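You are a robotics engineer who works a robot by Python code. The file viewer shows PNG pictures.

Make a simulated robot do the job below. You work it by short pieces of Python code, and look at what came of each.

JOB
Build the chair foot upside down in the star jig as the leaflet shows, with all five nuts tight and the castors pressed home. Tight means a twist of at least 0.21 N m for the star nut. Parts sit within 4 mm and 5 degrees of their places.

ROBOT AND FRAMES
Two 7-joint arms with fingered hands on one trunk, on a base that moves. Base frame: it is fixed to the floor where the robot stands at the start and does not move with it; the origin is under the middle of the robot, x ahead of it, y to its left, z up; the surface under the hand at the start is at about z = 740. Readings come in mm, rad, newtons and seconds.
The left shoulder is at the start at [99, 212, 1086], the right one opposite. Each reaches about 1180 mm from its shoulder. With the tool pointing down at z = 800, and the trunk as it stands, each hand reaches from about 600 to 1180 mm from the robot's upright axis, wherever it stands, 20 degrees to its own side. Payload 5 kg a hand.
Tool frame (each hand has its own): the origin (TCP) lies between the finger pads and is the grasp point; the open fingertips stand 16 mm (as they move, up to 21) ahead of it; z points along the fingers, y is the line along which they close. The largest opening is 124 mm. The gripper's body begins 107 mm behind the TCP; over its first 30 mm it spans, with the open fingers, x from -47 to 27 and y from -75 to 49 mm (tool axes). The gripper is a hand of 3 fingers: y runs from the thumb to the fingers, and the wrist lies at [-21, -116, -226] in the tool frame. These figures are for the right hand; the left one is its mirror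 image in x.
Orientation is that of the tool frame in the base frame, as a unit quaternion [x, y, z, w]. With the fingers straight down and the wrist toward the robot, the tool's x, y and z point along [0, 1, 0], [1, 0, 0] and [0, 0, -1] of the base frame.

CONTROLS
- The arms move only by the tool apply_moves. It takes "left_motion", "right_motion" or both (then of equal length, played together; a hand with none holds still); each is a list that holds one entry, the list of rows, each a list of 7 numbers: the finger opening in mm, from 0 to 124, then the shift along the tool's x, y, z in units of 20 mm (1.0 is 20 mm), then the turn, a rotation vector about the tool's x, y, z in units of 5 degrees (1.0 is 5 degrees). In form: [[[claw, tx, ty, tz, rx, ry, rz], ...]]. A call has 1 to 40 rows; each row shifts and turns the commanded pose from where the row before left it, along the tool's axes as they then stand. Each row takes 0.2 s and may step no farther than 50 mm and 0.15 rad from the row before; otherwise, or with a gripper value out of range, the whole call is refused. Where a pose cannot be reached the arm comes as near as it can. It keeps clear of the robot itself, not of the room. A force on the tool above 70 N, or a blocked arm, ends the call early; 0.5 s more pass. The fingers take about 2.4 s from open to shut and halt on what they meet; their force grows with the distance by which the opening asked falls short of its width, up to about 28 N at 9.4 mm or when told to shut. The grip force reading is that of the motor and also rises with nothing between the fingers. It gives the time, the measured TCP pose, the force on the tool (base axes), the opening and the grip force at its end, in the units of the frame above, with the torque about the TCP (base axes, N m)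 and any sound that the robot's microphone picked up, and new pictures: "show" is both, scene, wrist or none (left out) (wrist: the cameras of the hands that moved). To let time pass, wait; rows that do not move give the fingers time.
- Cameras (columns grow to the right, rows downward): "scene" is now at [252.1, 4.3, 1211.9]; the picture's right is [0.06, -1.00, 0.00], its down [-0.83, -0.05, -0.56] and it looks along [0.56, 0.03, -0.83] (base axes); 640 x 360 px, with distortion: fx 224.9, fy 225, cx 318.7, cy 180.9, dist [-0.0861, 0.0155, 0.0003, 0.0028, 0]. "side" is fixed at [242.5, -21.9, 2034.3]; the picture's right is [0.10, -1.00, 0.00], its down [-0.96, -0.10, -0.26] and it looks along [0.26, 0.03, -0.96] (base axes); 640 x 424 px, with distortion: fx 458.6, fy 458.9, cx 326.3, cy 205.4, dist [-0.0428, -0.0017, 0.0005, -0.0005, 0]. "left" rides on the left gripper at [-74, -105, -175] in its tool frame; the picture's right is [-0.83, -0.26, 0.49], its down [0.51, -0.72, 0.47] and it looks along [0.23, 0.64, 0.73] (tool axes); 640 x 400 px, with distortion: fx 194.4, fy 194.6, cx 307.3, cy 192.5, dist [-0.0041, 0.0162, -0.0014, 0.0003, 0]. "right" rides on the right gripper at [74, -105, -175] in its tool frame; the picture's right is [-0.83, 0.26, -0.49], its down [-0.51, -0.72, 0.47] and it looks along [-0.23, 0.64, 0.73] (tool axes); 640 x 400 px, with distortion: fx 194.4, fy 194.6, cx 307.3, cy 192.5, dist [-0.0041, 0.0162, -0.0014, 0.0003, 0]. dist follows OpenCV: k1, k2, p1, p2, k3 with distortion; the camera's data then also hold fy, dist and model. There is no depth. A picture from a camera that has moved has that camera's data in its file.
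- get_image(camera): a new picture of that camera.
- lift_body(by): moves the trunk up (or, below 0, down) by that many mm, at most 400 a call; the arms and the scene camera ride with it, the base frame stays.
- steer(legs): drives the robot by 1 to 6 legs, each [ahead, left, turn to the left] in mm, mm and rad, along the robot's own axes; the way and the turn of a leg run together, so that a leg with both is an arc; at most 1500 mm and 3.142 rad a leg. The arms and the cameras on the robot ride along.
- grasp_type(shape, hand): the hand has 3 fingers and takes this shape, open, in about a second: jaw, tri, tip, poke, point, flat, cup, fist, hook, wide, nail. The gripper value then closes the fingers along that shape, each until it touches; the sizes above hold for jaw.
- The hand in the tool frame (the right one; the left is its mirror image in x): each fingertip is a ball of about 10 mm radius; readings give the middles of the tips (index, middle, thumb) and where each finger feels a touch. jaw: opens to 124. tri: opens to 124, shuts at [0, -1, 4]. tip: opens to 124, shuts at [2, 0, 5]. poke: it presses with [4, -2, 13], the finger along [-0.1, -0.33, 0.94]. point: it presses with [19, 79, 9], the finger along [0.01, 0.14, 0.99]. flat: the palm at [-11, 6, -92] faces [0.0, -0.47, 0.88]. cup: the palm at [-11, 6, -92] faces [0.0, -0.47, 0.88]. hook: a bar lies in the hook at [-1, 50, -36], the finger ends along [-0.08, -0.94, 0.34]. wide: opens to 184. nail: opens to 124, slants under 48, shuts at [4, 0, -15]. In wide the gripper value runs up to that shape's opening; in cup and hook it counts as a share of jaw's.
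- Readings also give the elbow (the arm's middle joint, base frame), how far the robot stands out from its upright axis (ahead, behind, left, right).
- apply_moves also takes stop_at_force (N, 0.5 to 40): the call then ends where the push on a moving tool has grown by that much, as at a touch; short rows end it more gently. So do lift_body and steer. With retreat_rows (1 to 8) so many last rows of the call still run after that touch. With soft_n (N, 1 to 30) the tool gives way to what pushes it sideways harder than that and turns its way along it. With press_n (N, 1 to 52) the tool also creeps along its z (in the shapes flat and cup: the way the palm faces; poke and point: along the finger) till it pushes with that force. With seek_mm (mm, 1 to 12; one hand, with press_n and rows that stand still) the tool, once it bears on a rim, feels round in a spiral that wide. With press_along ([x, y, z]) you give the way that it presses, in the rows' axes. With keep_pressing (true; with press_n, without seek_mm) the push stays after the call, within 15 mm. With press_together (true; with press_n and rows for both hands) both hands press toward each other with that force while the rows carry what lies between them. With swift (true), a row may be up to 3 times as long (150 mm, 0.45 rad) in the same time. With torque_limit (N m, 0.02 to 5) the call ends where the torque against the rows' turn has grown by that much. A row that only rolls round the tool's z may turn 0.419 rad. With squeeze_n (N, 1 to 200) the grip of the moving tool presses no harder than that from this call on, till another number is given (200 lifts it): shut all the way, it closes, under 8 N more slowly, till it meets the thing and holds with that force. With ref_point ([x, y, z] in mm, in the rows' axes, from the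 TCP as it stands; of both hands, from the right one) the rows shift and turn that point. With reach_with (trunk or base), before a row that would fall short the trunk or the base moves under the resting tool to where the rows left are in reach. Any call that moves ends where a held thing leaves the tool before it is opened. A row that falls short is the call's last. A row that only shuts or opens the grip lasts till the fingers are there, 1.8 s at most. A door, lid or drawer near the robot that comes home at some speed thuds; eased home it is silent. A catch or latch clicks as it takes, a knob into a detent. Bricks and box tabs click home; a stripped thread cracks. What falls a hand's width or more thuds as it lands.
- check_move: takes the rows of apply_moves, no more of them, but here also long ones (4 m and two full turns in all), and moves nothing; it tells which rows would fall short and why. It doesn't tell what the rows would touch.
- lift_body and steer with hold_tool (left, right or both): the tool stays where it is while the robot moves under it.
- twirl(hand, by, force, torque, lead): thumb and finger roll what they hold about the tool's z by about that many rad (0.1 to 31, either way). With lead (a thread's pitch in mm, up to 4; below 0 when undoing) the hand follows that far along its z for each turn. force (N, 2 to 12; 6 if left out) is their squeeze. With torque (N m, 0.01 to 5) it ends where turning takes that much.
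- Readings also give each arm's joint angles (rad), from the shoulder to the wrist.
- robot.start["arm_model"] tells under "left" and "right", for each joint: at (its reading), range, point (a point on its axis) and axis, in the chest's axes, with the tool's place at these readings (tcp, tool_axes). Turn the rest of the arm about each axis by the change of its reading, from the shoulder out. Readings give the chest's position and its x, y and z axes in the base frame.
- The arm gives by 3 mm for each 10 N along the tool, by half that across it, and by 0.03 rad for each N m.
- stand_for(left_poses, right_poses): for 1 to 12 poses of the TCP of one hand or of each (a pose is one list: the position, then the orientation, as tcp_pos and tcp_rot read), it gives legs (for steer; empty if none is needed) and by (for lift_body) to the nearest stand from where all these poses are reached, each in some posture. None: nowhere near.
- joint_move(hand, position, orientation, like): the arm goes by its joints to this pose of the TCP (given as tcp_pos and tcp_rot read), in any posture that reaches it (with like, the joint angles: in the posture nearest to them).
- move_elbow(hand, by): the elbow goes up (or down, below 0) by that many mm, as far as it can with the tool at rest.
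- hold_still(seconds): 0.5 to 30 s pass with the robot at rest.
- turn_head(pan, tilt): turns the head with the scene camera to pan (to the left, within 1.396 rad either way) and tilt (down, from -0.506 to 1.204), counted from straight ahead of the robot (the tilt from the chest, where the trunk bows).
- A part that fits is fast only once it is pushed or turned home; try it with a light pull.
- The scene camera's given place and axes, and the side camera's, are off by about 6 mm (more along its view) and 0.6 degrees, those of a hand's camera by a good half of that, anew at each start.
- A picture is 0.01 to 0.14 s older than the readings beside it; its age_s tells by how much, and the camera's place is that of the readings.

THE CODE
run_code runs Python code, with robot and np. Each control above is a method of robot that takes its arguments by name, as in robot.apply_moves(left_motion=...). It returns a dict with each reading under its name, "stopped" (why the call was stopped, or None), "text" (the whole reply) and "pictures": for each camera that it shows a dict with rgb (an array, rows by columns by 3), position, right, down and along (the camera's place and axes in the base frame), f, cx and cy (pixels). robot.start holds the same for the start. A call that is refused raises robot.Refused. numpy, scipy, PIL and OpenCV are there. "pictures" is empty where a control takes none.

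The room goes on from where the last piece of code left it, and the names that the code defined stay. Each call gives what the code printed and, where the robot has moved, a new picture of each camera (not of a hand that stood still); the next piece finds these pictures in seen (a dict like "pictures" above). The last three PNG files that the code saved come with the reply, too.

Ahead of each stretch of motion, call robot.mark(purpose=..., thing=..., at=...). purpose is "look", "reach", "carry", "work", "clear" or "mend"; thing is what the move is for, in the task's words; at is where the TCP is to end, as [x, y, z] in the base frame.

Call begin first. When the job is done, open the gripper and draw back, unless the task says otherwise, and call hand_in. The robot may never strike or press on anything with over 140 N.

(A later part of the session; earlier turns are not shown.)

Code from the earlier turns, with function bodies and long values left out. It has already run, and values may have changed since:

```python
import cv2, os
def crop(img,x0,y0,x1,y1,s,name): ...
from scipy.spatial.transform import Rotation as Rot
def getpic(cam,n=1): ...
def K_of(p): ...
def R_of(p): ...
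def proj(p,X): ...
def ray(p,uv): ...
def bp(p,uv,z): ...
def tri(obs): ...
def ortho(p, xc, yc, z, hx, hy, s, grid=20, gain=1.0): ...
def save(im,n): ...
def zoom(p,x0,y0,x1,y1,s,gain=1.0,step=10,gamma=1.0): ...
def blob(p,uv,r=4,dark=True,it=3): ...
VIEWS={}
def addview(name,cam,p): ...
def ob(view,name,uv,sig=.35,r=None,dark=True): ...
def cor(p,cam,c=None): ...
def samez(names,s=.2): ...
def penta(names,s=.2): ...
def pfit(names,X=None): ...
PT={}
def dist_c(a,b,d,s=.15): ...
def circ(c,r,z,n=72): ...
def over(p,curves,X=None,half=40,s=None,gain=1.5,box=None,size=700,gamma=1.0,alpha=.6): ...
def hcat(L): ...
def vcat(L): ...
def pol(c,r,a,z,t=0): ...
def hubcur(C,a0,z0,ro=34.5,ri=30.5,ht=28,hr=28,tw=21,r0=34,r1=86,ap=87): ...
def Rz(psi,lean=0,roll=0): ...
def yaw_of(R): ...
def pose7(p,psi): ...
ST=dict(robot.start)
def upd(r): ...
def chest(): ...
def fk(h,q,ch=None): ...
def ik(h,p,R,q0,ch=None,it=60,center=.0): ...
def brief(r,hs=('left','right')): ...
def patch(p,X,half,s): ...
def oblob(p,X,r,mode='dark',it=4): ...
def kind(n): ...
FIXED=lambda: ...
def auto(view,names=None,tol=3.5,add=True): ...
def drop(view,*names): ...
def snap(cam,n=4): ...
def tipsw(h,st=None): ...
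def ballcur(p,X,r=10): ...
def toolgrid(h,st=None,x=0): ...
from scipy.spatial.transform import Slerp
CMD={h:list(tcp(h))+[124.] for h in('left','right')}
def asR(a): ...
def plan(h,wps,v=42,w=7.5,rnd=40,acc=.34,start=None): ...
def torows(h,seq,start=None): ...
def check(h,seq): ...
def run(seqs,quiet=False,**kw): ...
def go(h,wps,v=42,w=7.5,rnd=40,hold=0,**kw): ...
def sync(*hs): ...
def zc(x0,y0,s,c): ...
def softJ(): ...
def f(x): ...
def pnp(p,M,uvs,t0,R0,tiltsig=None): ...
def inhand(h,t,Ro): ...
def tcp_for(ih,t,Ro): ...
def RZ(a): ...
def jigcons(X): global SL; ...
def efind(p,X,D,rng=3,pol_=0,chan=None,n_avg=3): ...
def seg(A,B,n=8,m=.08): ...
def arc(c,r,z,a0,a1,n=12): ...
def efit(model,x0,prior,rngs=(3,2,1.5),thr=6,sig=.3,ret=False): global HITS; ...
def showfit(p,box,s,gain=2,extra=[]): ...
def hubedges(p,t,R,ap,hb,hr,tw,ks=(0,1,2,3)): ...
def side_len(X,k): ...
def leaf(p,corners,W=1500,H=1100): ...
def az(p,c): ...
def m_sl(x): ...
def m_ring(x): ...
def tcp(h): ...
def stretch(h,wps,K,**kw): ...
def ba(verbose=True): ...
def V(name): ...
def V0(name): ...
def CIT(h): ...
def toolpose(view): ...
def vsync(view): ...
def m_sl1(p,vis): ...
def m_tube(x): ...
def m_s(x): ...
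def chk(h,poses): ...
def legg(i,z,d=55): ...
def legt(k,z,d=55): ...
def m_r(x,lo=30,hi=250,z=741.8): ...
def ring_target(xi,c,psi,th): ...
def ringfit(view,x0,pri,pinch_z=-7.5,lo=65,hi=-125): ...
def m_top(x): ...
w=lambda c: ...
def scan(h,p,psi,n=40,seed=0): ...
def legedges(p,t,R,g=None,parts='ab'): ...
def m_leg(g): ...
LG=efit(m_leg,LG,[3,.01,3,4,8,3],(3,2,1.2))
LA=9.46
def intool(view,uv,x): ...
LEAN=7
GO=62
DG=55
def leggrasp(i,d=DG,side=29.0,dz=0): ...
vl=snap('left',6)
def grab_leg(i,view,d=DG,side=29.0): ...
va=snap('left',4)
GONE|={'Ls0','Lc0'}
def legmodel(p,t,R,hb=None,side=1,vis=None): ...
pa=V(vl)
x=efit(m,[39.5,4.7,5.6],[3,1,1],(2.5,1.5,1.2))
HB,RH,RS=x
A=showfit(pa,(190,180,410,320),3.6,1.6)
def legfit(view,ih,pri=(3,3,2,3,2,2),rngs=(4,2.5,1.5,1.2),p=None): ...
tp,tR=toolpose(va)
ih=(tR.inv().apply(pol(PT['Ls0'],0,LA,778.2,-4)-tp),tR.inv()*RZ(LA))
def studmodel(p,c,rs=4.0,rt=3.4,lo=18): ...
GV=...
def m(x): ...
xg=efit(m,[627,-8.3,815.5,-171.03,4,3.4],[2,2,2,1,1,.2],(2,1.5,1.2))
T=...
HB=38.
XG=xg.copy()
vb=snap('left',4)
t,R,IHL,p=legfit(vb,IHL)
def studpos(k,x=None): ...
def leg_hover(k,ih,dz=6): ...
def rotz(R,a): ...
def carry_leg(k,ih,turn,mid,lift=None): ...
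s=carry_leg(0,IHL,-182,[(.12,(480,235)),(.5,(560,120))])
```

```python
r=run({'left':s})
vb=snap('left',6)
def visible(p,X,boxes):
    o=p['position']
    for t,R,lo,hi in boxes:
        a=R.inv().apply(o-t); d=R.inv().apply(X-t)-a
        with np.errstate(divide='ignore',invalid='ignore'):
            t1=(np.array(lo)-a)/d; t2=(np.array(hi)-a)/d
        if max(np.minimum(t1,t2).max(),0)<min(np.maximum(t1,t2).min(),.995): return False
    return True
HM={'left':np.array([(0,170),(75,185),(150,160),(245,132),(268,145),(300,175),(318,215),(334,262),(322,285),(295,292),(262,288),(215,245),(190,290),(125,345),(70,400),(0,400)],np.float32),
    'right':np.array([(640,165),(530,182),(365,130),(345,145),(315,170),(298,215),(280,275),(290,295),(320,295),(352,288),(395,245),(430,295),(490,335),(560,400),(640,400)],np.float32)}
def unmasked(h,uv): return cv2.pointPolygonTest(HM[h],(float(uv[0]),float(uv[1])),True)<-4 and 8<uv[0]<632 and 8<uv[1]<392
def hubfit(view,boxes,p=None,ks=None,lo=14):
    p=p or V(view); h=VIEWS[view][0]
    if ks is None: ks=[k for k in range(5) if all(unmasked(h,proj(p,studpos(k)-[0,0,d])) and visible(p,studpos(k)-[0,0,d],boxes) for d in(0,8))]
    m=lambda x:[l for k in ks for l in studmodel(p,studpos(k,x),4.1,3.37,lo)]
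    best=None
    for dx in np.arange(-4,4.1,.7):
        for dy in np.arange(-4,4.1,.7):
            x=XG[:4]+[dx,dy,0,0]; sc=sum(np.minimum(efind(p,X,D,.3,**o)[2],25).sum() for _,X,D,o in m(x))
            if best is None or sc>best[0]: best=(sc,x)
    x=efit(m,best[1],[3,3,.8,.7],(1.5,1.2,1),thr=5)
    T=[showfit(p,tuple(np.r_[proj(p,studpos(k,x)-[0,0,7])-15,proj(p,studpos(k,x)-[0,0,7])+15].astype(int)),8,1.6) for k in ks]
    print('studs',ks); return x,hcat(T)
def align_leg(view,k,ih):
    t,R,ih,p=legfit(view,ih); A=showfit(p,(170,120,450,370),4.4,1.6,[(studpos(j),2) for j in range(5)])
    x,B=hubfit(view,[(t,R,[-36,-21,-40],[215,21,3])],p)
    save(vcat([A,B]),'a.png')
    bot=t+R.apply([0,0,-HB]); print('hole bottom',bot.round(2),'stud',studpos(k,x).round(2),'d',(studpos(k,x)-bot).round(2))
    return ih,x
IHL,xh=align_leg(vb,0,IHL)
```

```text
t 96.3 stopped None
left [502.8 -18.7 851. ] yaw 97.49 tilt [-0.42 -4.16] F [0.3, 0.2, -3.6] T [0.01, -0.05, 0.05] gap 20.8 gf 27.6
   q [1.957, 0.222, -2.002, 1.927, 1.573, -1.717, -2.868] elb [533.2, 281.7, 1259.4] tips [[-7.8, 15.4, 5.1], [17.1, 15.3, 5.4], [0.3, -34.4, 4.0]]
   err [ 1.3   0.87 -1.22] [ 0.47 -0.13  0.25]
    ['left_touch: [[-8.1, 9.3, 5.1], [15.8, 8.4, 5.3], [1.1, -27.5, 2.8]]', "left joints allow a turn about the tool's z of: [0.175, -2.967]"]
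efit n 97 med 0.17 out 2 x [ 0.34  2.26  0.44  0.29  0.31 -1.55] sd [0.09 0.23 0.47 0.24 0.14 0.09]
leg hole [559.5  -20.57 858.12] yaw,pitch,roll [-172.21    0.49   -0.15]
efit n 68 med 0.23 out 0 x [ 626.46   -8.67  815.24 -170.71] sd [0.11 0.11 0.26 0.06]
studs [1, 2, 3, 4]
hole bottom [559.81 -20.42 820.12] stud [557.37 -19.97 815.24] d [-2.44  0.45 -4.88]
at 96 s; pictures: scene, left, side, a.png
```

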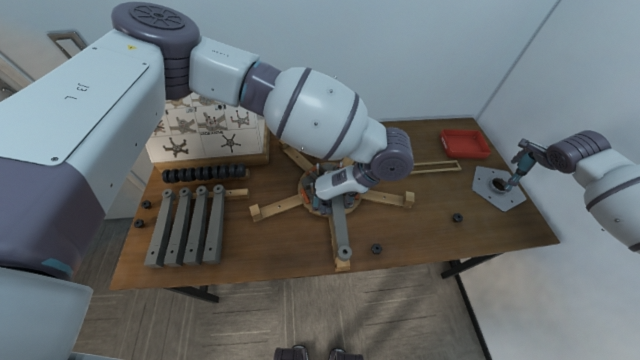

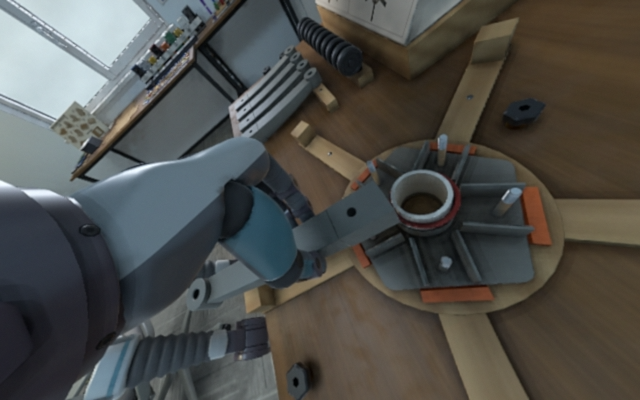

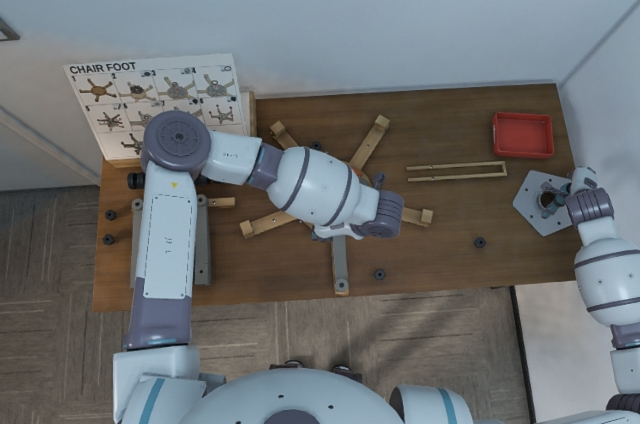

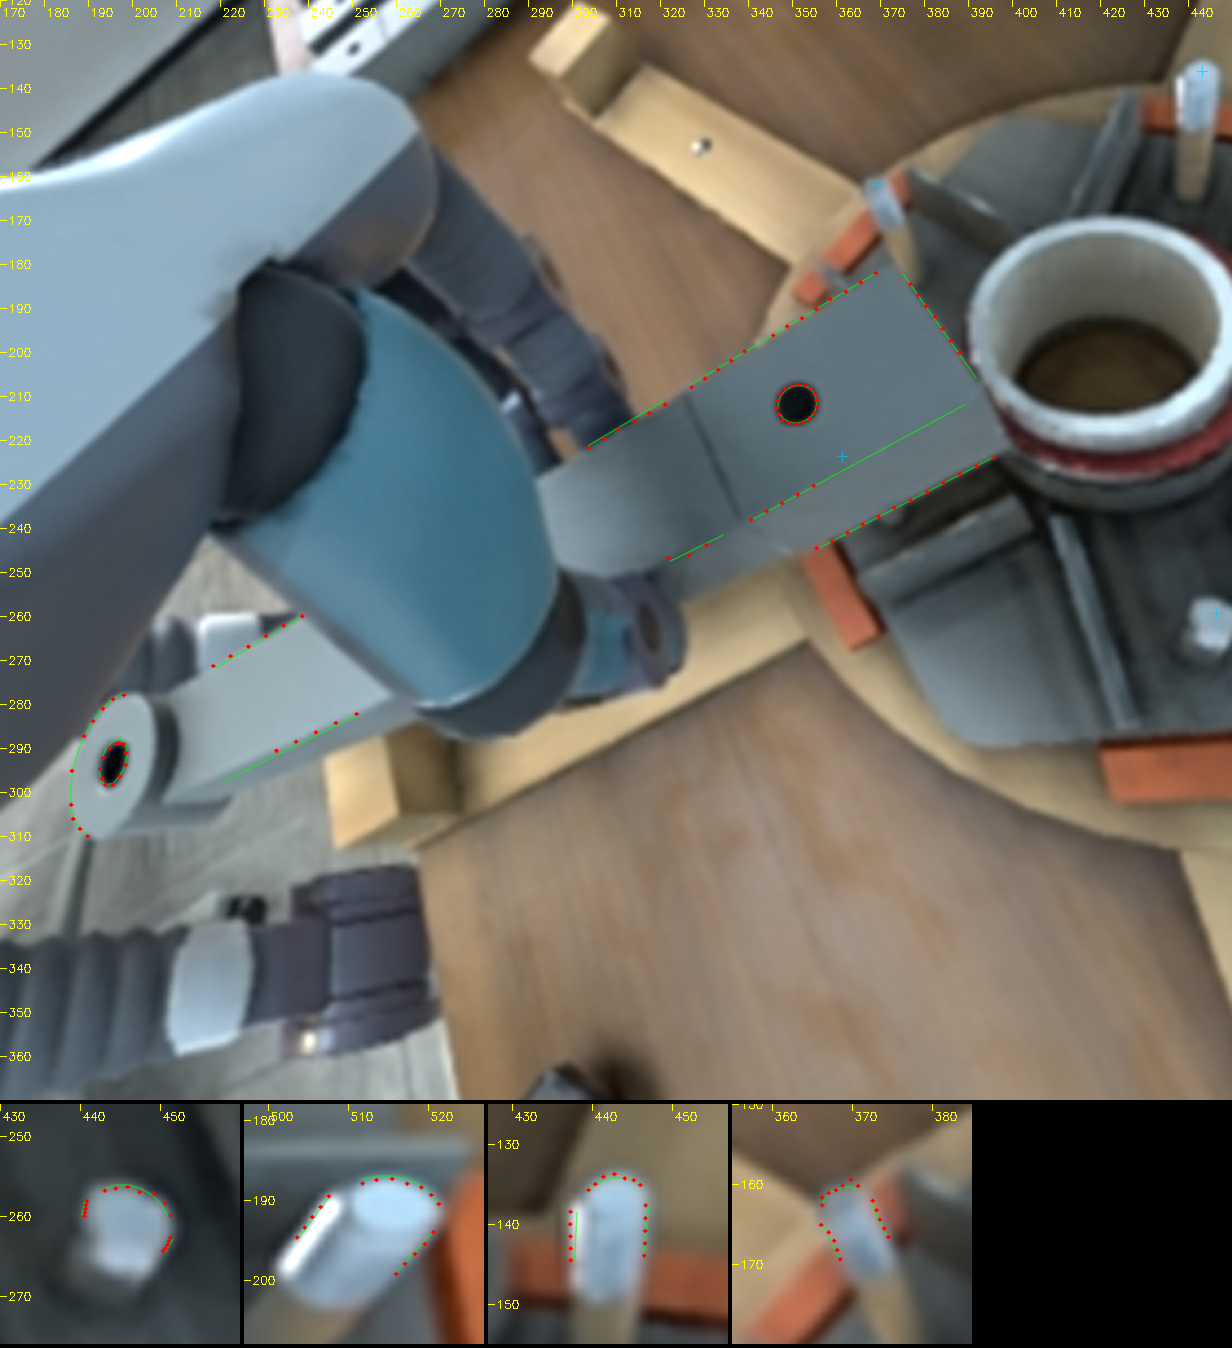

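```python
def put_leg(view,k,ih,xh,stop=5):
    vsync(view); S=studpos(k,xh); Rl=RZ(xh[3]+72*k)
    P=lambda dz:tcp_for(ih,S+[0,0,HB+dz],Rl)
    p1,R1=P(3.5)
    s=[(CMD['left'][0]+(p1-CMD['left'][0])*.6,Slerp([0,1],Rot.concatenate([CMD['left'][1],R1]))(.6),0),(p1,R1,0),(P(3)[0],R1,0)]
    s+=[(P(z)[0],R1,0) for z in [1.5,0,-1.5,-3,-5,-8,-12,-16.5,-21,-25.5,-30,-34.5,-39,-43.5,-48,-52,-55,-57,-59,-61]]
    r=run({'left':s},stop_at_force=stop)
    print('root top z by reading',round((tcp('left')[0]+tcp('left')[1].apply(ih[0]))[2],1))
    return r
r=put_leg(vb,0,IHL,xh)
vc=snap('left',4)
save(zoom(V(vc),170,100,520,370,4.2,1.8),'a.png')
```

```text
vsync [ 0.1  0.  -0.5] [-0.01  0.01 -0.04]
t 101.4 stopped stopped in row 23 (left hand): the force on the tool changed by as much as was asked; the commanded pose now lies on the row's line, as far along as the tool got
left [499.5 -19.6 790. ] yaw 98.66 tilt [-0.69 -4.53] F [1.2, 1.3, -2.1] T [0.02, -0.01, 0.04] gap 20.7 gf 27.6
   q [1.873, 0.202, -2.047, 1.862, 1.506, -1.667, -2.864] elb [530.7, 277.2, 1219.7] tips [[-6.4, 14.3, 4.1], [15.8, 15.4, 4.2], [0.3, -34.4, 4.0]]
   err [-1.21 -0.01  4.89] [-0.13 -0.11 -0.32]
    ['left_touch: [[-8.1, 7.8, 4.9], [15.9, 8.1, 5.0], [1.0, -27.2, 2.6]]', "left joints allow a turn about the tool's z of: [0.175, -2.967]", "stopped in row 23 (left hand): the force on the tool changed by as much as was asked; the commanded pose now lies on the row's line, as far along as the tool got"]
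root top z by reading 797.3
at 101 s; pictures: scene, left, side, a.png
```

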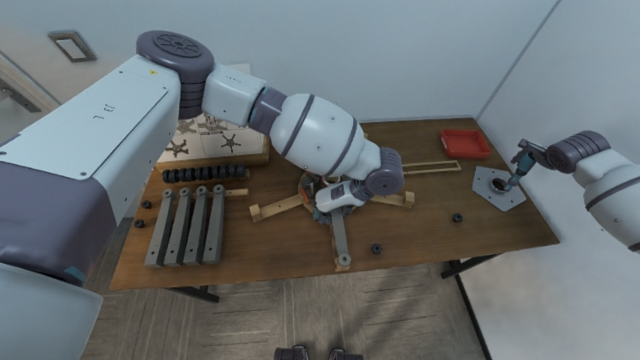

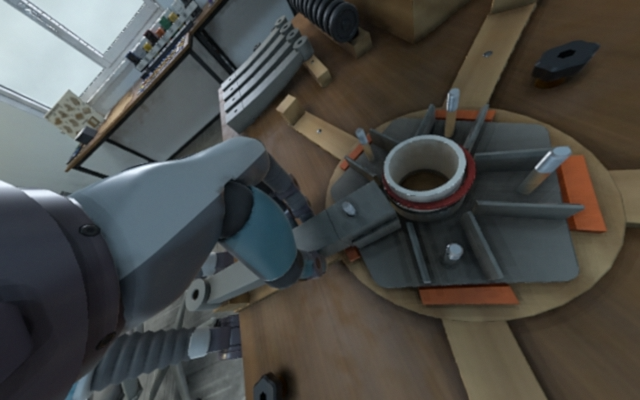

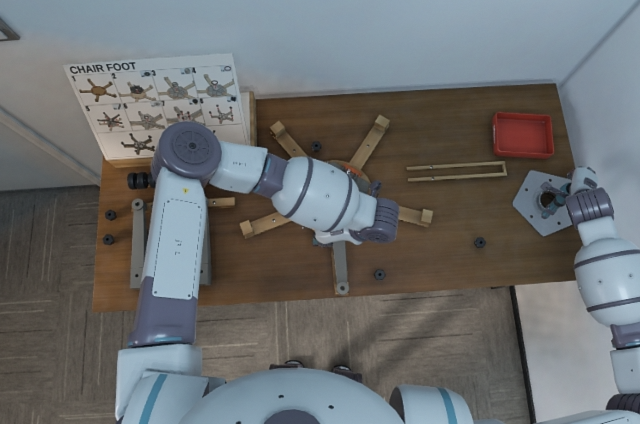

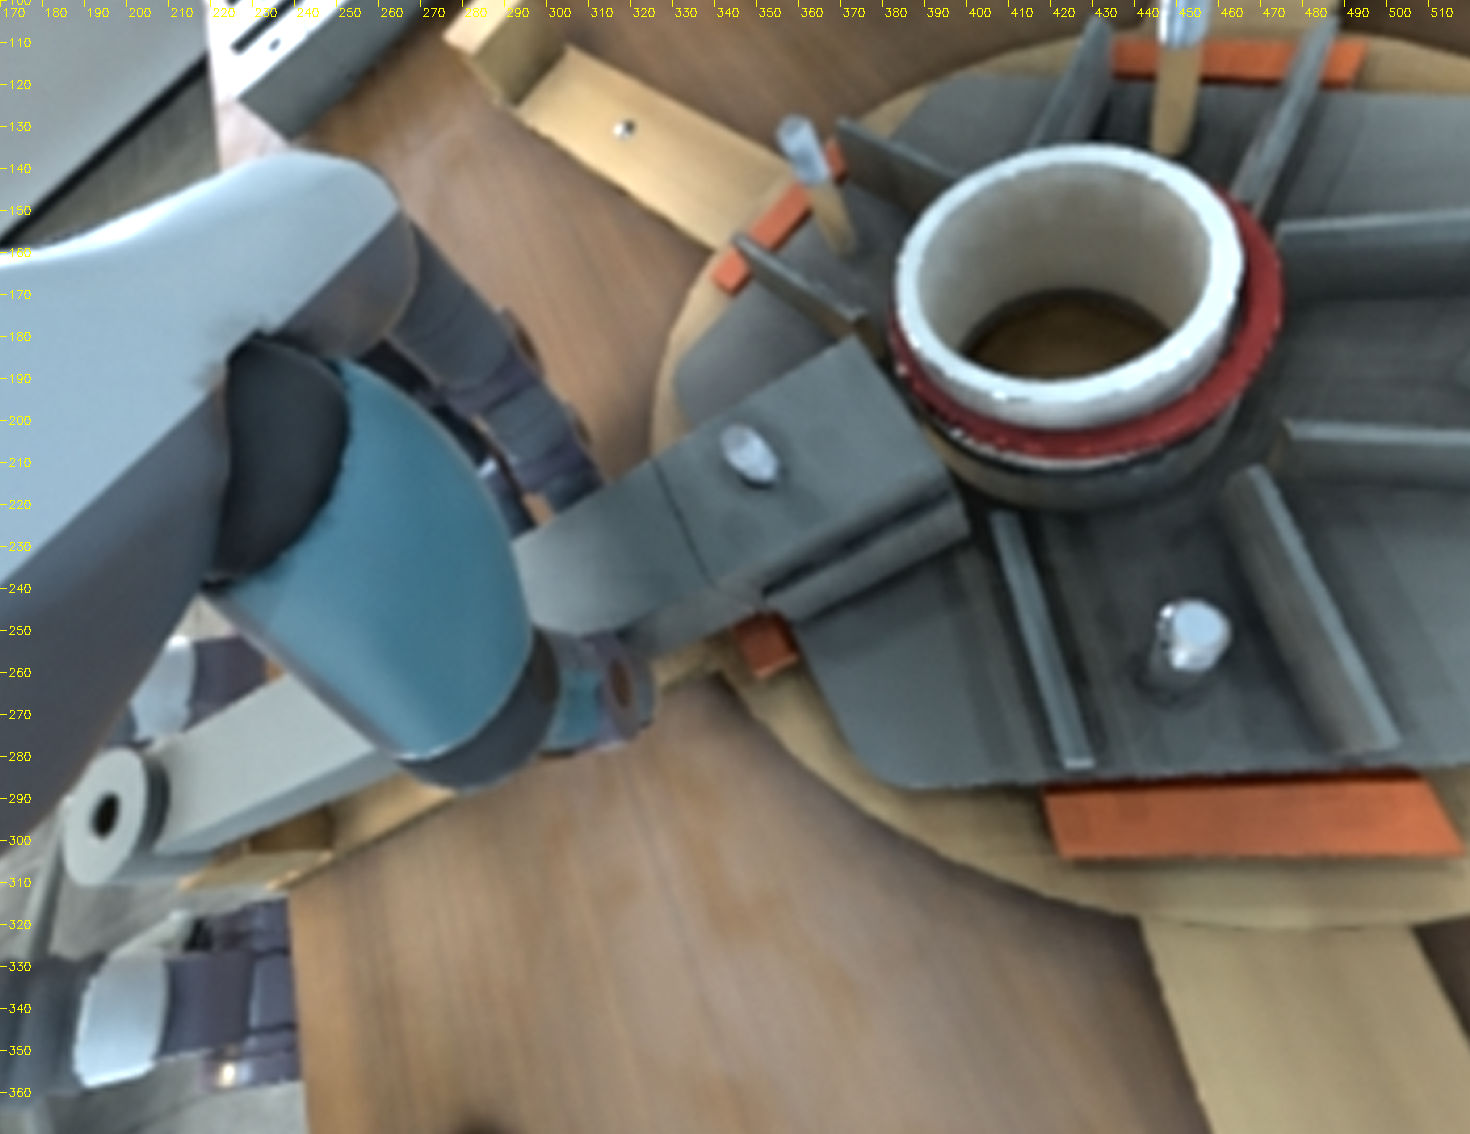

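```python
def release_leg(i,turn,mid,d=DG):
    sync('left'); p,R,g=CMD['left']
    robot.mark(purpose='clear',thing='leg',at=(p+[0,0,55]).tolist())
    r=run({'left':[(p,R,56)]},quiet=True); print('open',ST['left_finger_gap'],ST['left_wrist_force'],ST['left_fingertips'])
    if i is None: return
    gp,gR=leggrasp(i,d); R1=Slerp([0,1],Rot.concatenate([R,rotz(gR,-turn)]))(.5)
    w=[(p+[0,0,68],None,GO,20)]+[([*m,858],rotz(R1,turn*f),None) for f,m in mid]+[(gp+[0,0,62],gR,None),(gp+[0,0,33],None,None,14)]
    s=plan('left',w,v=40,w=7.8,rnd=[28]+[90]*len(mid)+[22]); t=check('left',s[:40]); print(len(s),t.split('\n')[0])
    if not t.startswith('every'): return s
    robot.mark(purpose='reach',thing='leg',at=gp.tolist())
    r=run({'left':s}); return None
def look_legs(i):
    v=snap('left',6); vs=snap('side',4)
    names=[n for j in range(i,5) for n in('Ls%d'%j,'Lc%d'%j)]
    save(vcat([auto(x,names,tol=6,add=False) for x in[v,vs]]),'a.png')
    return v,vs
s=release_leg(1,180,[(.5,(560,120))],d=62)
vl,vs=look_legs(1)
save(zoom(V(vs),280,140,400,310,7,1.4),'b.png')
```

```text
open 57.7 [0.3, -0.1, -0.2] [[-7.8, 37.2, 4.7], [15.7, 39.1, 4.9], [0.3, -39.4, 2.9]]
31 every row is in reach
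t 109.9 stopped None
left [432.9 332.8 804.6] yaw -80.38 tilt [-1.61  6.86] F [-0.3, -0.7, 0.1] T [0.02, 0.01, -0.03] gap 61.5 gf 0.2
   q [1.77, 1.442, -1.97, 2.157, 1.639, -0.705, -0.871] elb [149.2, 683.4, 1256.3] tips [[-8.1, 40.4, 6.1], [16.1, 41.0, 4.5], [0.3, -42.4, 3.0]]
   err [ 0.48 -1.12  1.33] [-0.02  0.44  0.22]
    ["left joints allow a turn about the tool's z of: [3.142, -2.967]"]
at 110 s; pictures: scene, left, side, a.png, b.png
```

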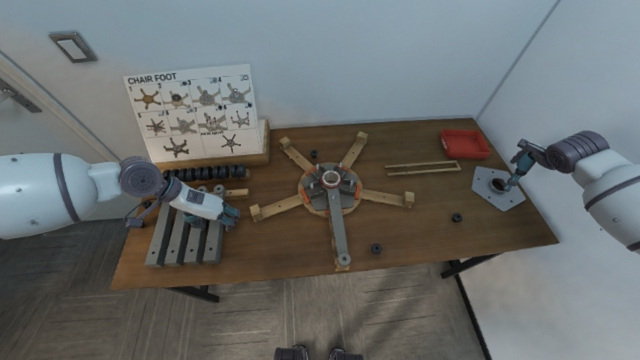

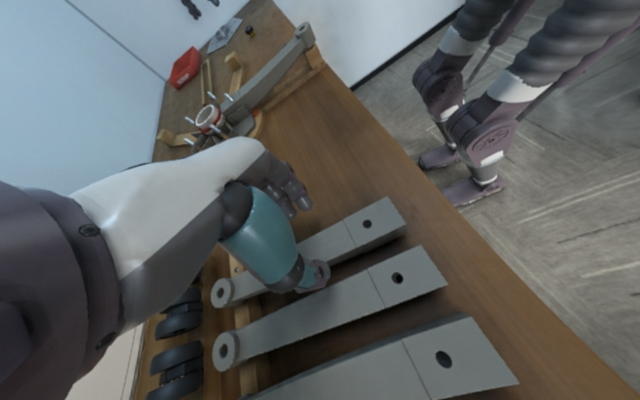

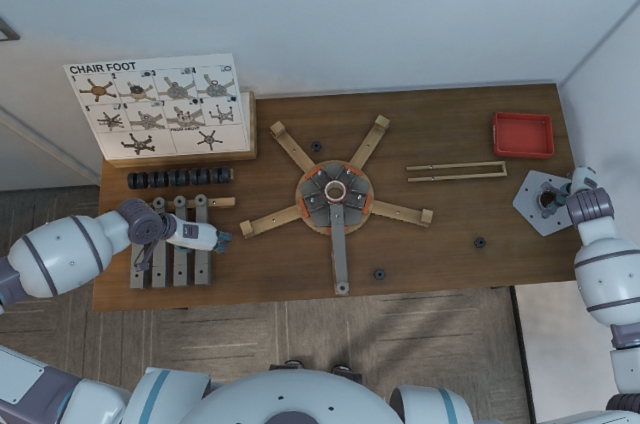

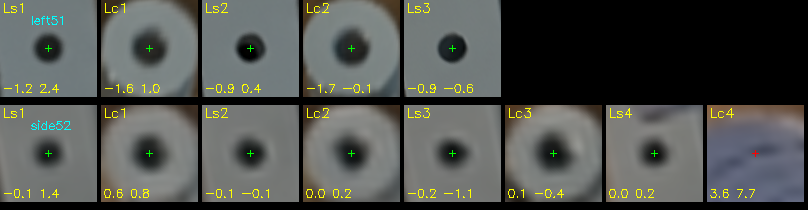

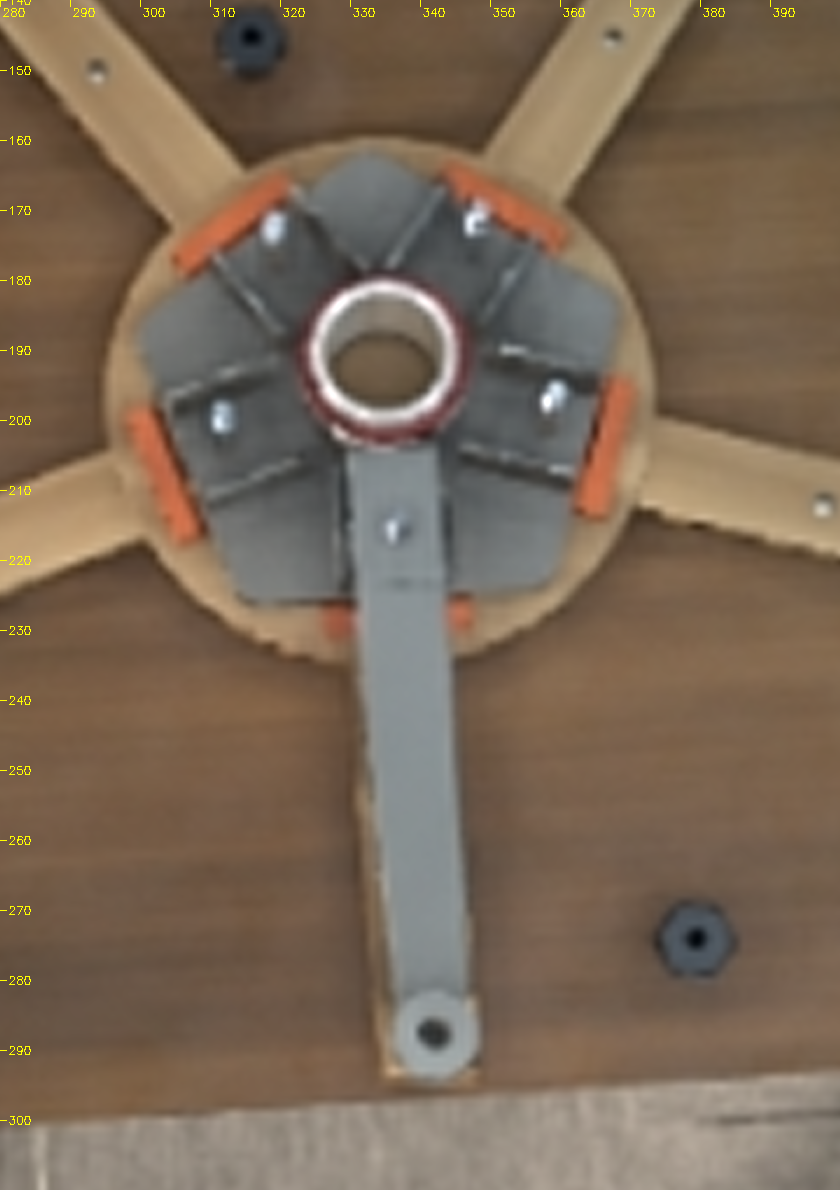

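```python
JX=pfit(['J%d'%i for i in range(5)]); JC=JX[0][:2]; JA0=JX[2][0]; print(JC,JA0)
def ideal(k,z=814.9): return pol(JC,270,JA0+72*k,z)
X,dia,_=oblob(V(vs),ideal(0),11); print('boss 0 off',(X-ideal(0)).round(1))
def grab_leg(i,view,d=62,side=28.6):
    p=V(view); S=oblob(p,PT['Ls%d'%i],10.5)[0]; C=oblob(p,PT['Lc%d'%i],10.5)[0]; a=np.degrees(np.arctan2(*(C-S)[1::-1])); print(S.round(1),a.round(2))
    GONE.update({'Ls%d'%i,'Lc%d'%i})
    gR=Rz(a-90,LEAN); gp=pol(S,d,a,771.3,side)-gR.apply([0,-41.5,3.5]); vsync(view)
    r=go('left',[(gp+[0,0,20],gR,GO,6),(gp,None,None,4.5)],rnd=2,stop_at_force=5)
    if r['stopped']: return None
    p_,R,_=CMD['left']; r=run({'left':[(p_,R,0)]*2},squeeze_n=200)
    v=snap('left',3); tp,tR=toolpose(v)
    ih=(tR.inv().apply(pol(S,0,a,778.3,-3.5)-tp),tR.inv()*RZ(a+1))
    t,R,ih,q=legfit(v,ih); save(showfit(q,(170,170,430,320),4,1.6),'b.png'); vsync(v)
    return ih
def lift_and_carry(k,ih,turn,mid):
    robot.mark(purpose='carry',thing='leg',at=legt(k,790).tolist())
    ih2=(ih[0]+[.3,.5,-.7],ih[1]*Rot.from_rotvec(np.radians([.3,.9,.5])))
    s=carry_leg(k,ih2,turn,mid,lift=True); t=check('left',s[:40]); print(len(s),t.split('\n')[0])
    if not t.startswith('every'): return None
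    r=run({'left':s}); v=snap('left',6)
    return (v,)+align_leg(v,k,ih2)
IHL=grab_leg(1,vl)
```

```text
[627.04  -7.14] -170.59
boss 0 off [-0.3 -0.8  0. ]
[368.  338.2 778. ] 9.01
vsync [-1.9  1.  -1.2] [-0.09 -0.04  0.04]
t 111.8 stopped None
left [432.4 333.8 769.6] yaw -81.14 tilt [-1.    7.04] F [0.0, -0.1, 0.6] T [0.03, -0.02, 0.02] gap 61.4 gf 0.1
   q [1.714, 1.403, -1.983, 2.112, 1.625, -0.646, -0.911] elb [164.5, 676.3, 1245.5] tips [[-8.1, 40.4, 6.1], [16.1, 41.0, 4.5], [0.3, -42.4, 3.0]]
   err [ 1.09 -1.24 -0.12] [ 0.14 -0.07 -0.17]
    ['left_touch: [-, -, [0.4, -55.7, -4.1]]', "left joints allow a turn about the tool's z of: [3.142, -2.967]"]
t 114.6 stopped None
left [432.2 333.4 769.1] yaw -81.26 tilt [-0.99  6.92] F [-0.5, 0.0, 1.0] T [-0.03, -0.01, -0.06] gap 24.1 gf 28.2
   q [1.71, 1.403, -1.983, 2.11, 1.627, -0.644, -0.915] elb [164.5, 676.3, 1245.5] tips [[-6.9, 14.7, 5.5], [15.3, 13.6, 4.8], [0.1, -34.7, 3.0]]
   err [ 0.89 -1.64 -0.62] [ 0.02 -0.07 -0.28]
    ['left_touch: [[-7.2, 7.6, 4.8], [14.9, 6.9, 5.3], [0.5, -28.6, 2.9]]', "left joints allow a turn about the tool's z of: [3.142, -2.967]"]
efit n 114 med 0.11 out 0 x [ 0.85  0.71 -2.22  0.63 -0.29 -0.88] sd [0.09 0.15 0.39 0.17 0.13 0.06]
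leg hole [369.29 335.58 776.08] yaw,pitch,roll [ 9.13 -0.29  0.64]
vsync [-0.2  1.5 -0.7] [-0.07  0.07  0.05]
at 115 s; pictures: scene, left, side, b.png
```

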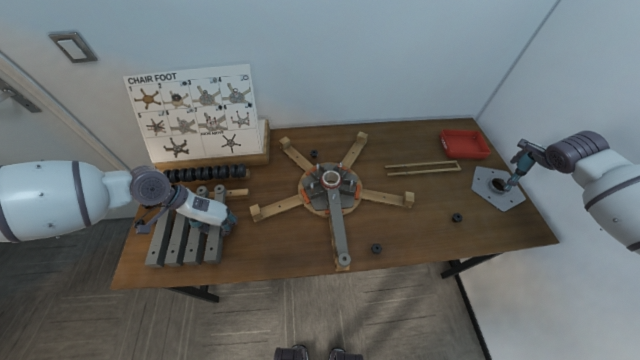

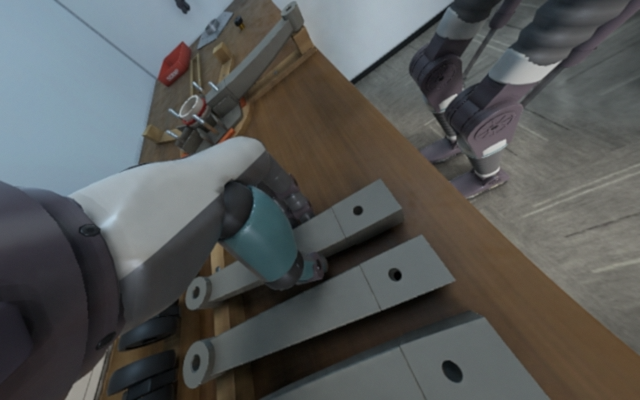

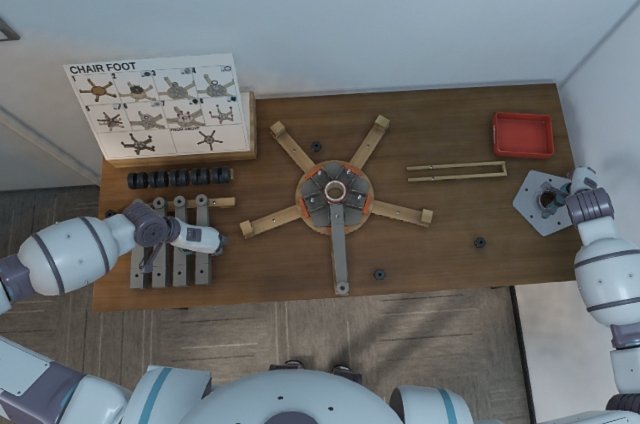

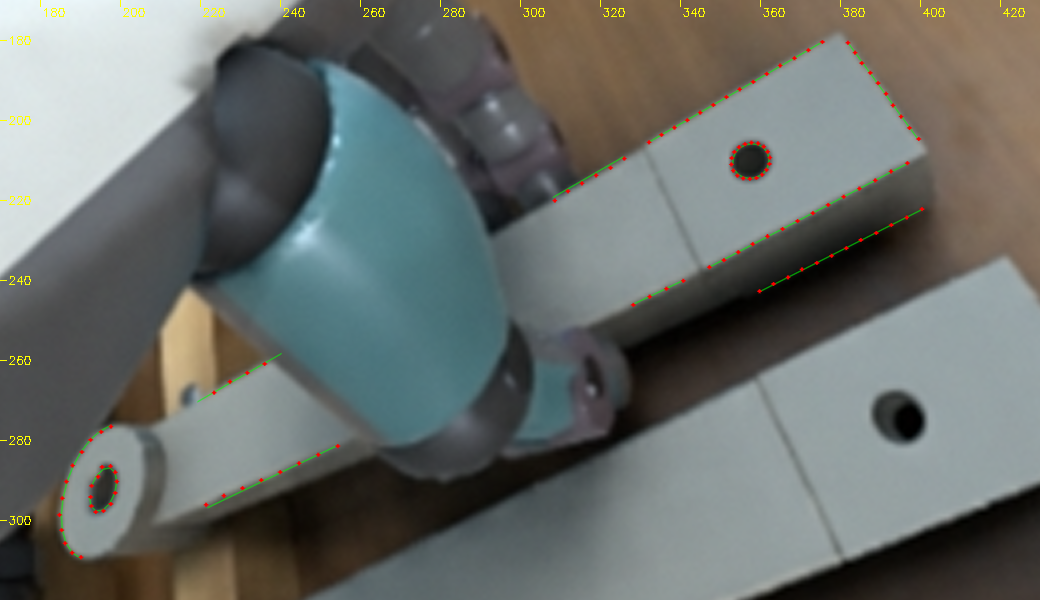

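```python
out=lift_and_carry(1,IHL,-108,[(.5,(540,120))])
if out: vb,IHL,xh=out
```

```text
24 every row is in reach
t 119.8 stopped None
left [ 597.4 -137.7  852.1] yaw 170.50 tilt [ 5.99 -1.23] F [0.3, -0.1, -2.9] T [0.02, 0.02, 0.0] gap 20.1 gf 28.2
   q [1.831, 0.105, -1.81, 1.372, 1.967, -1.546, -2.084] elb [532.2, 225.6, 1210.5] tips [[-6.9, 14.7, 5.5], [16.7, 13.2, 5.2], [1.6, -35.1, 4.0]]
   err [ 1.08 -1.16  0.31] [ 0.37 -0.16  0.19]
    ['left_touch: [[-7.4, 7.1, 6.5], [16.3, 5.7, 6.7], [1.0, -27.6, 3.2]]', "left joints allow a turn about the tool's z of: [1.222, -1.745]"]
efit n 106 med 0.21 out 1 x [ 0.49 -0.41 -0.64  2.   -0.2   0.36] sd [0.09 0.19 0.47 0.26 0.14 0.07]
leg hole [616.89 -77.15 860.43] yaw,pitch,roll [-98.25   0.31   2.08]
efit n 57 med 0.14 out 1 x [ 627.97   -7.98  815.58 -171.03] sd [0.08 0.13 0.26 0.06]
studs [0, 2, 3, 4]
hole bottom [618.29 -77.15 822.46] stud [616.99 -77.11 815.58] d [-1.3   0.04 -6.88]
at 120 s; pictures: scene, left, side, a.png
```

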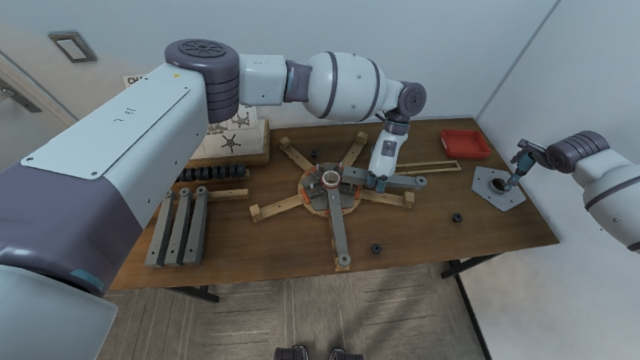

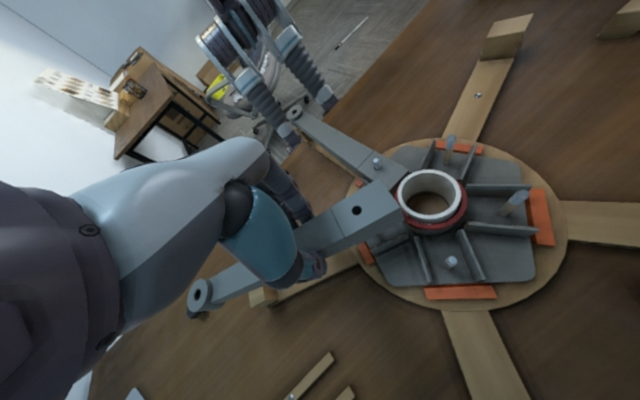

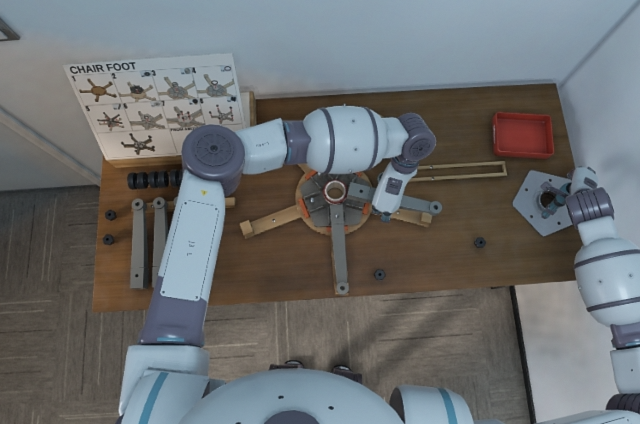

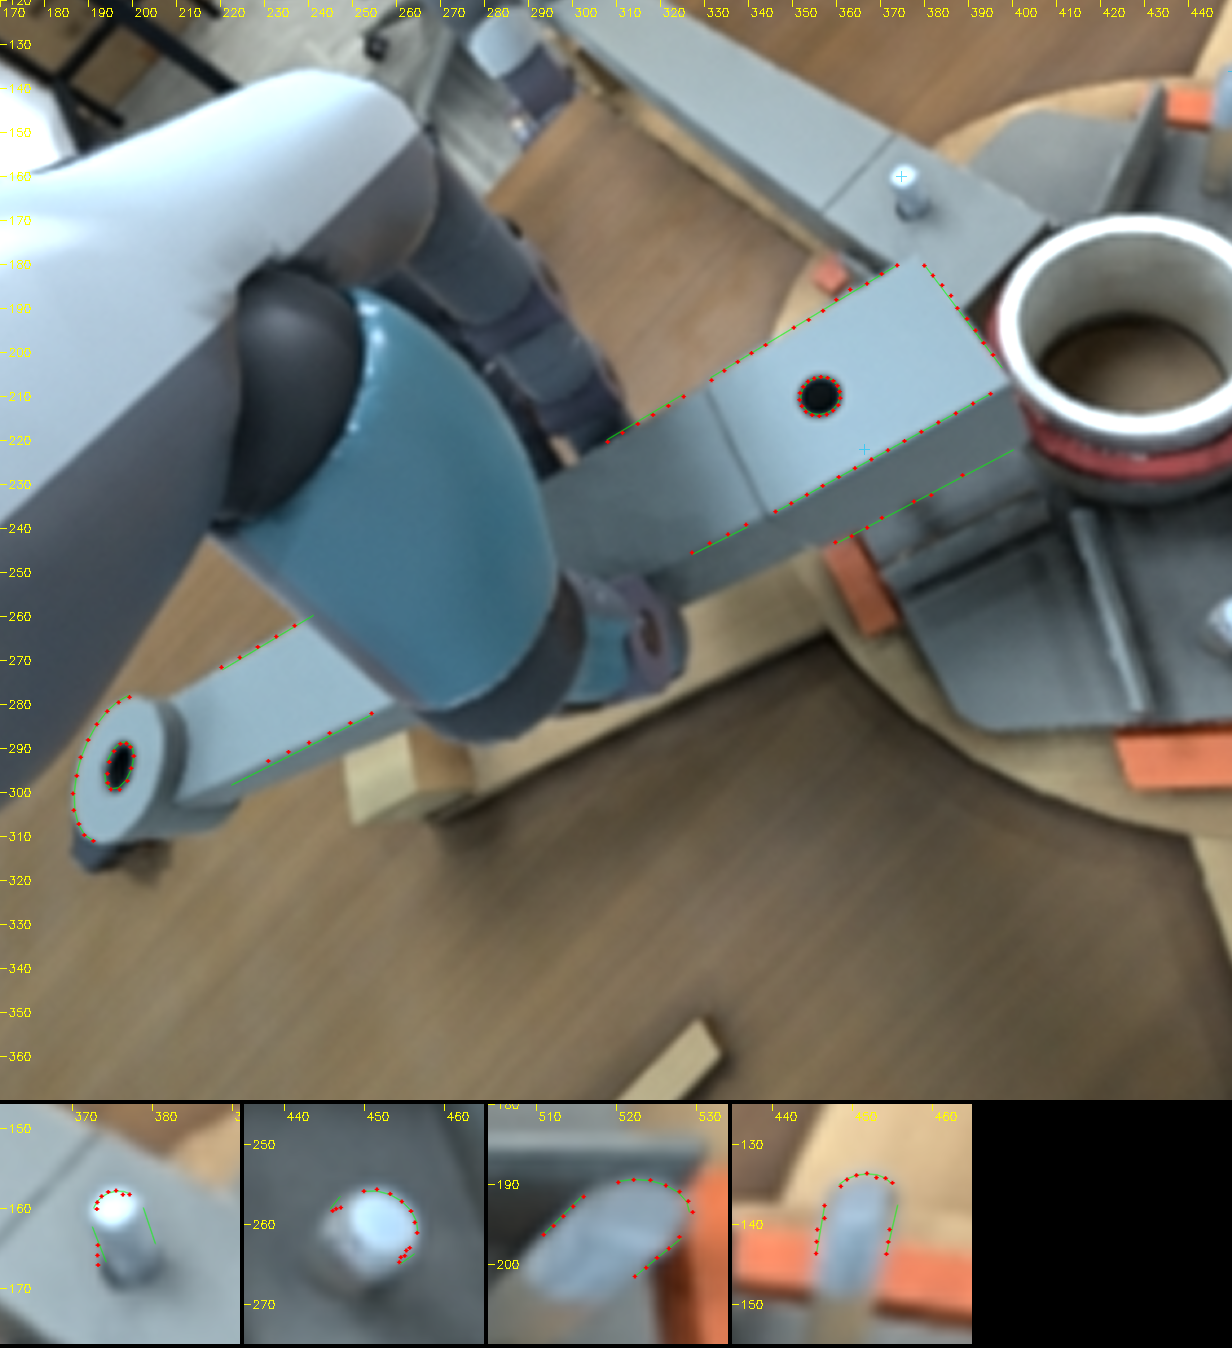

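```python
def put_leg(view,k,ih,xh,stop=5):
    vsync(view); S=studpos(k,xh); d=ideal(k)-studpos(k); Rl=RZ(np.degrees(np.arctan2(d[1],d[0])))
    P=lambda dz:tcp_for(ih,S+[0,0,HB+dz],Rl)
    p1,R1=P(3.5)
    s=[(CMD['left'][0]+(p1-CMD['left'][0])*.6,Slerp([0,1],Rot.concatenate([CMD['left'][1],R1]))(.6),0),(p1,R1,0),(P(3)[0],R1,0)]
    s+=[(P(z)[0],R1,0) for z in [1.5,0,-1.5,-3,-5,-8,-12,-16.5,-21,-25.5,-30,-34.5,-39,-43.5,-48,-52,-55,-57,-59,-61]]
    r=run({'left':s},stop_at_force=stop)
    z=round((tcp('left')[0]+tcp('left')[1].apply(ih[0]))[2],1); print('root top z by reading',z)
    v=snap('left',4); save(zoom(V(v),170,100,520,370,4.2,1.8),'a.png')
    return z
z=put_leg(vb,1,IHL,xh)
```

```text
vsync [0.2 1.8 0.9] [0.13 0.   0.07]
t 124.9 stopped stopped in row 23 (left hand): the force on the tool changed by as much as was asked; the commanded pose now lies on the row's line, as far along as the tool got
left [ 595.5 -136.9  790.1] yaw 170.12 tilt [ 4.1  -1.49] F [-0.1, -0.3, -1.5] T [-0.03, 0.0, 0.11] gap 20.2 gf 28.0
   q [1.752, 0.072, -1.84, 1.274, 1.941, -1.527, -2.162] elb [525.5, 209.3, 1173.4] tips [[-7.4, 14.2, 5.5], [15.0, 13.1, 4.9], [1.6, -35.1, 4.0]]
   err [-1.62 -1.13  4.19] [-0.36 -0.22 -0.17]
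    ['left_touch: [[-7.8, 7.2, 6.6], [15.1, 6.1, 6.3], [1.2, -27.6, 2.8]]', "left joints allow a turn about the tool's z of: [1.222, -1.745]", "stopped in row 23 (left hand): the force on the tool changed by as much as was asked; the commanded pose now lies on the row's line, as far along as the tool got"]
root top z by reading 796.5
at 125 s; pictures: scene, left, side, a.png
```

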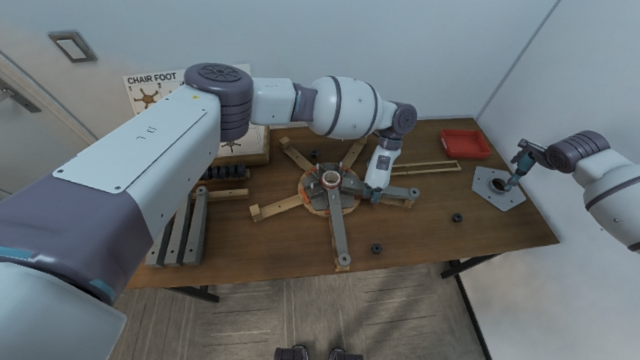

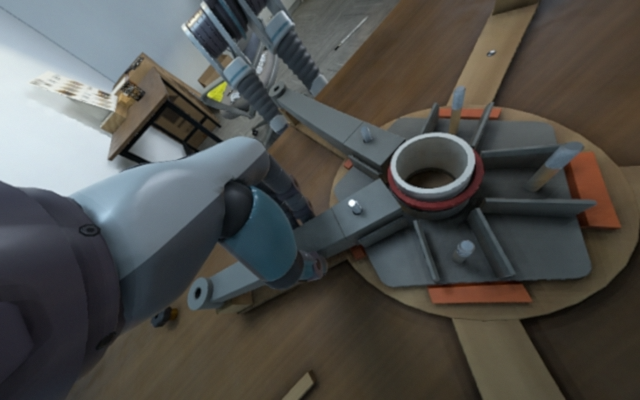

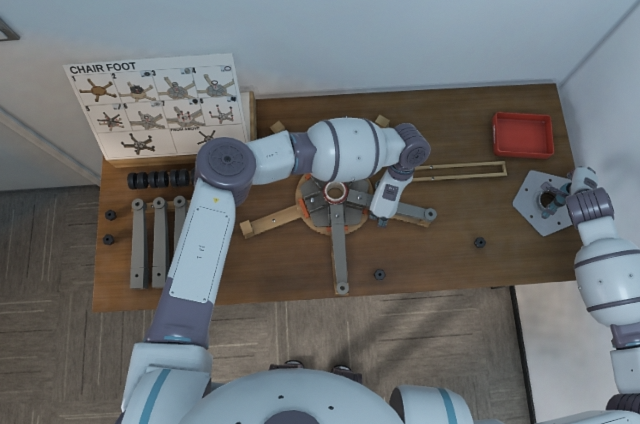

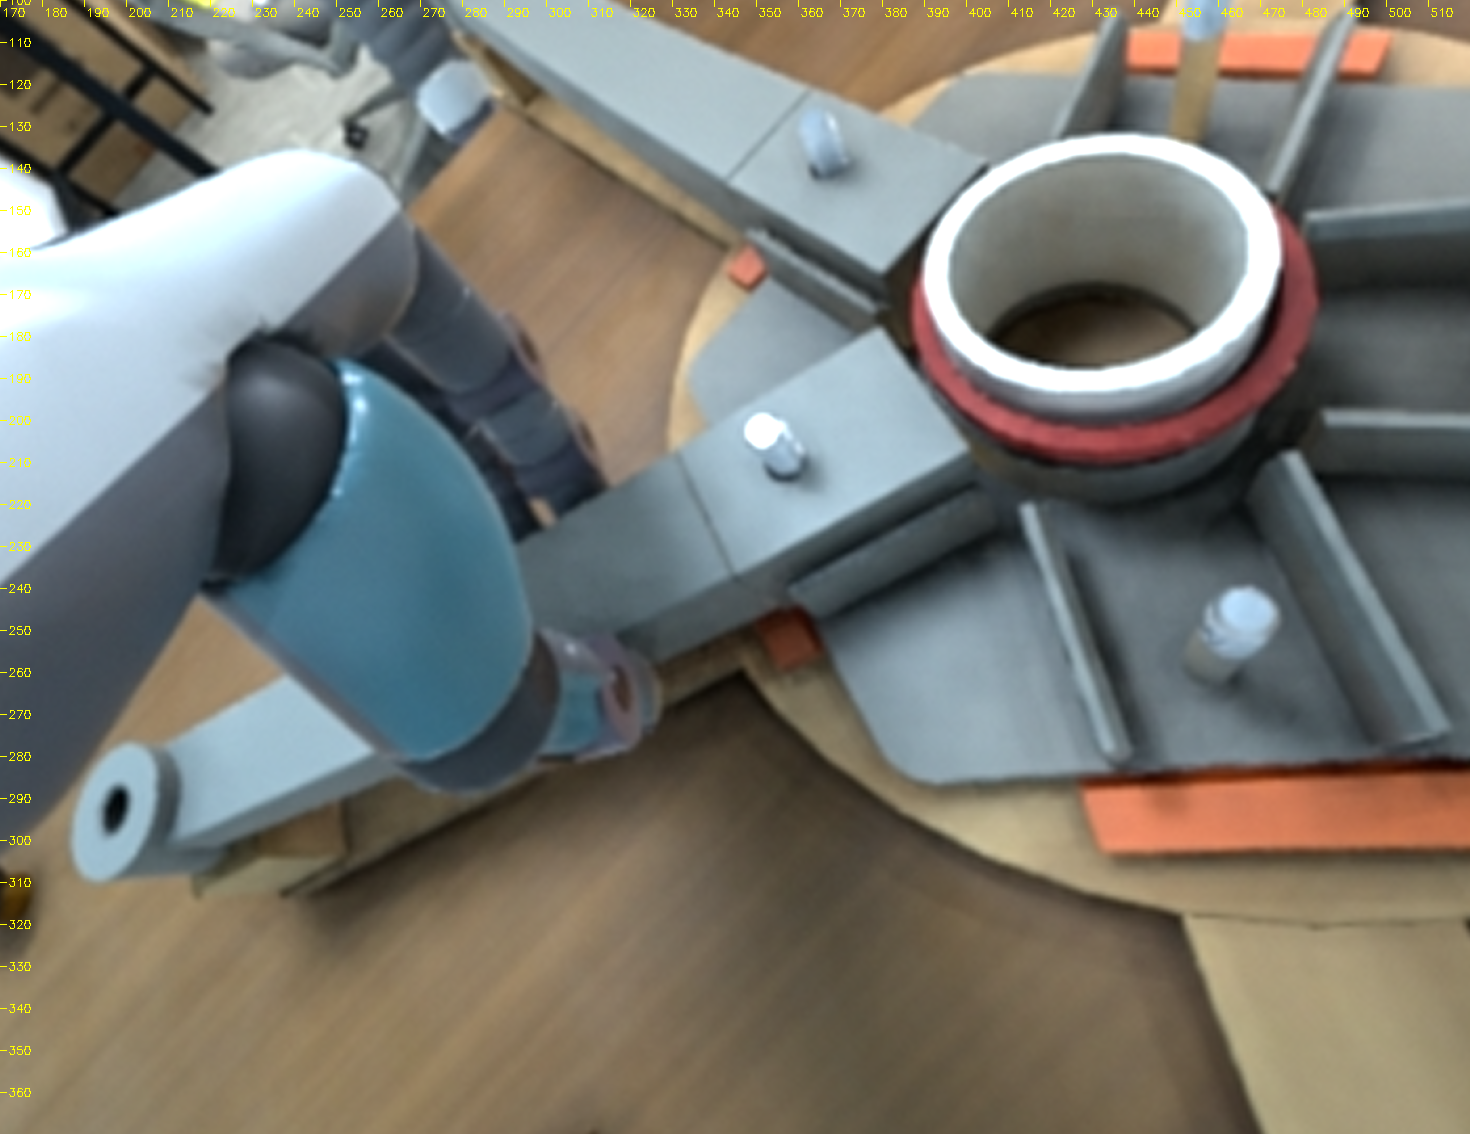

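```python
s=release_leg(2,110,[(.5,(530,140))],d=62)
vl,vs=look_legs(2)
def bosses(vs,ks):
    for k in ks:
        X,dia,m=oblob(V(vs),ideal(k),11); print('boss',k,'off',(X-ideal(k)).round(1)[:2],round(dia,1))
bosses(vs,[0,1])
```

```text
open 57.1 [0.3, -0.6, 0.4] [[-7.2, 37.2, 5.1], [16.1, 37.5, 5.1], [-0.2, -40.6, 3.6]]
22 every row is in reach
t 131.7 stopped None
left [422.2 391.3 805.6] yaw -80.70 tilt [-1.24  6.78] F [0.2, 0.3, 0.3] T [-0.02, 0.0, 0.01] gap 61.5 gf 0.1
   q [1.674, 1.534, -1.869, 2.103, 1.763, -0.752, -1.084] elb [108.7, 687.6, 1261.9] tips [[-8.1, 41.5, 5.0], [15.7, 41.0, 4.8], [0.0, -42.2, 3.4]]
   err [-0.33 -1.82  2.33] [-0.11  0.11 -0.14]
    ["left joints allow a turn about the tool's z of: [2.967, -3.142]"]
boss 0 off [-0.3 -0.8] 11.2
boss 1 off [ 0.8 -2.5] 10.5
at 132 s; pictures: scene, left, side, a.png
```

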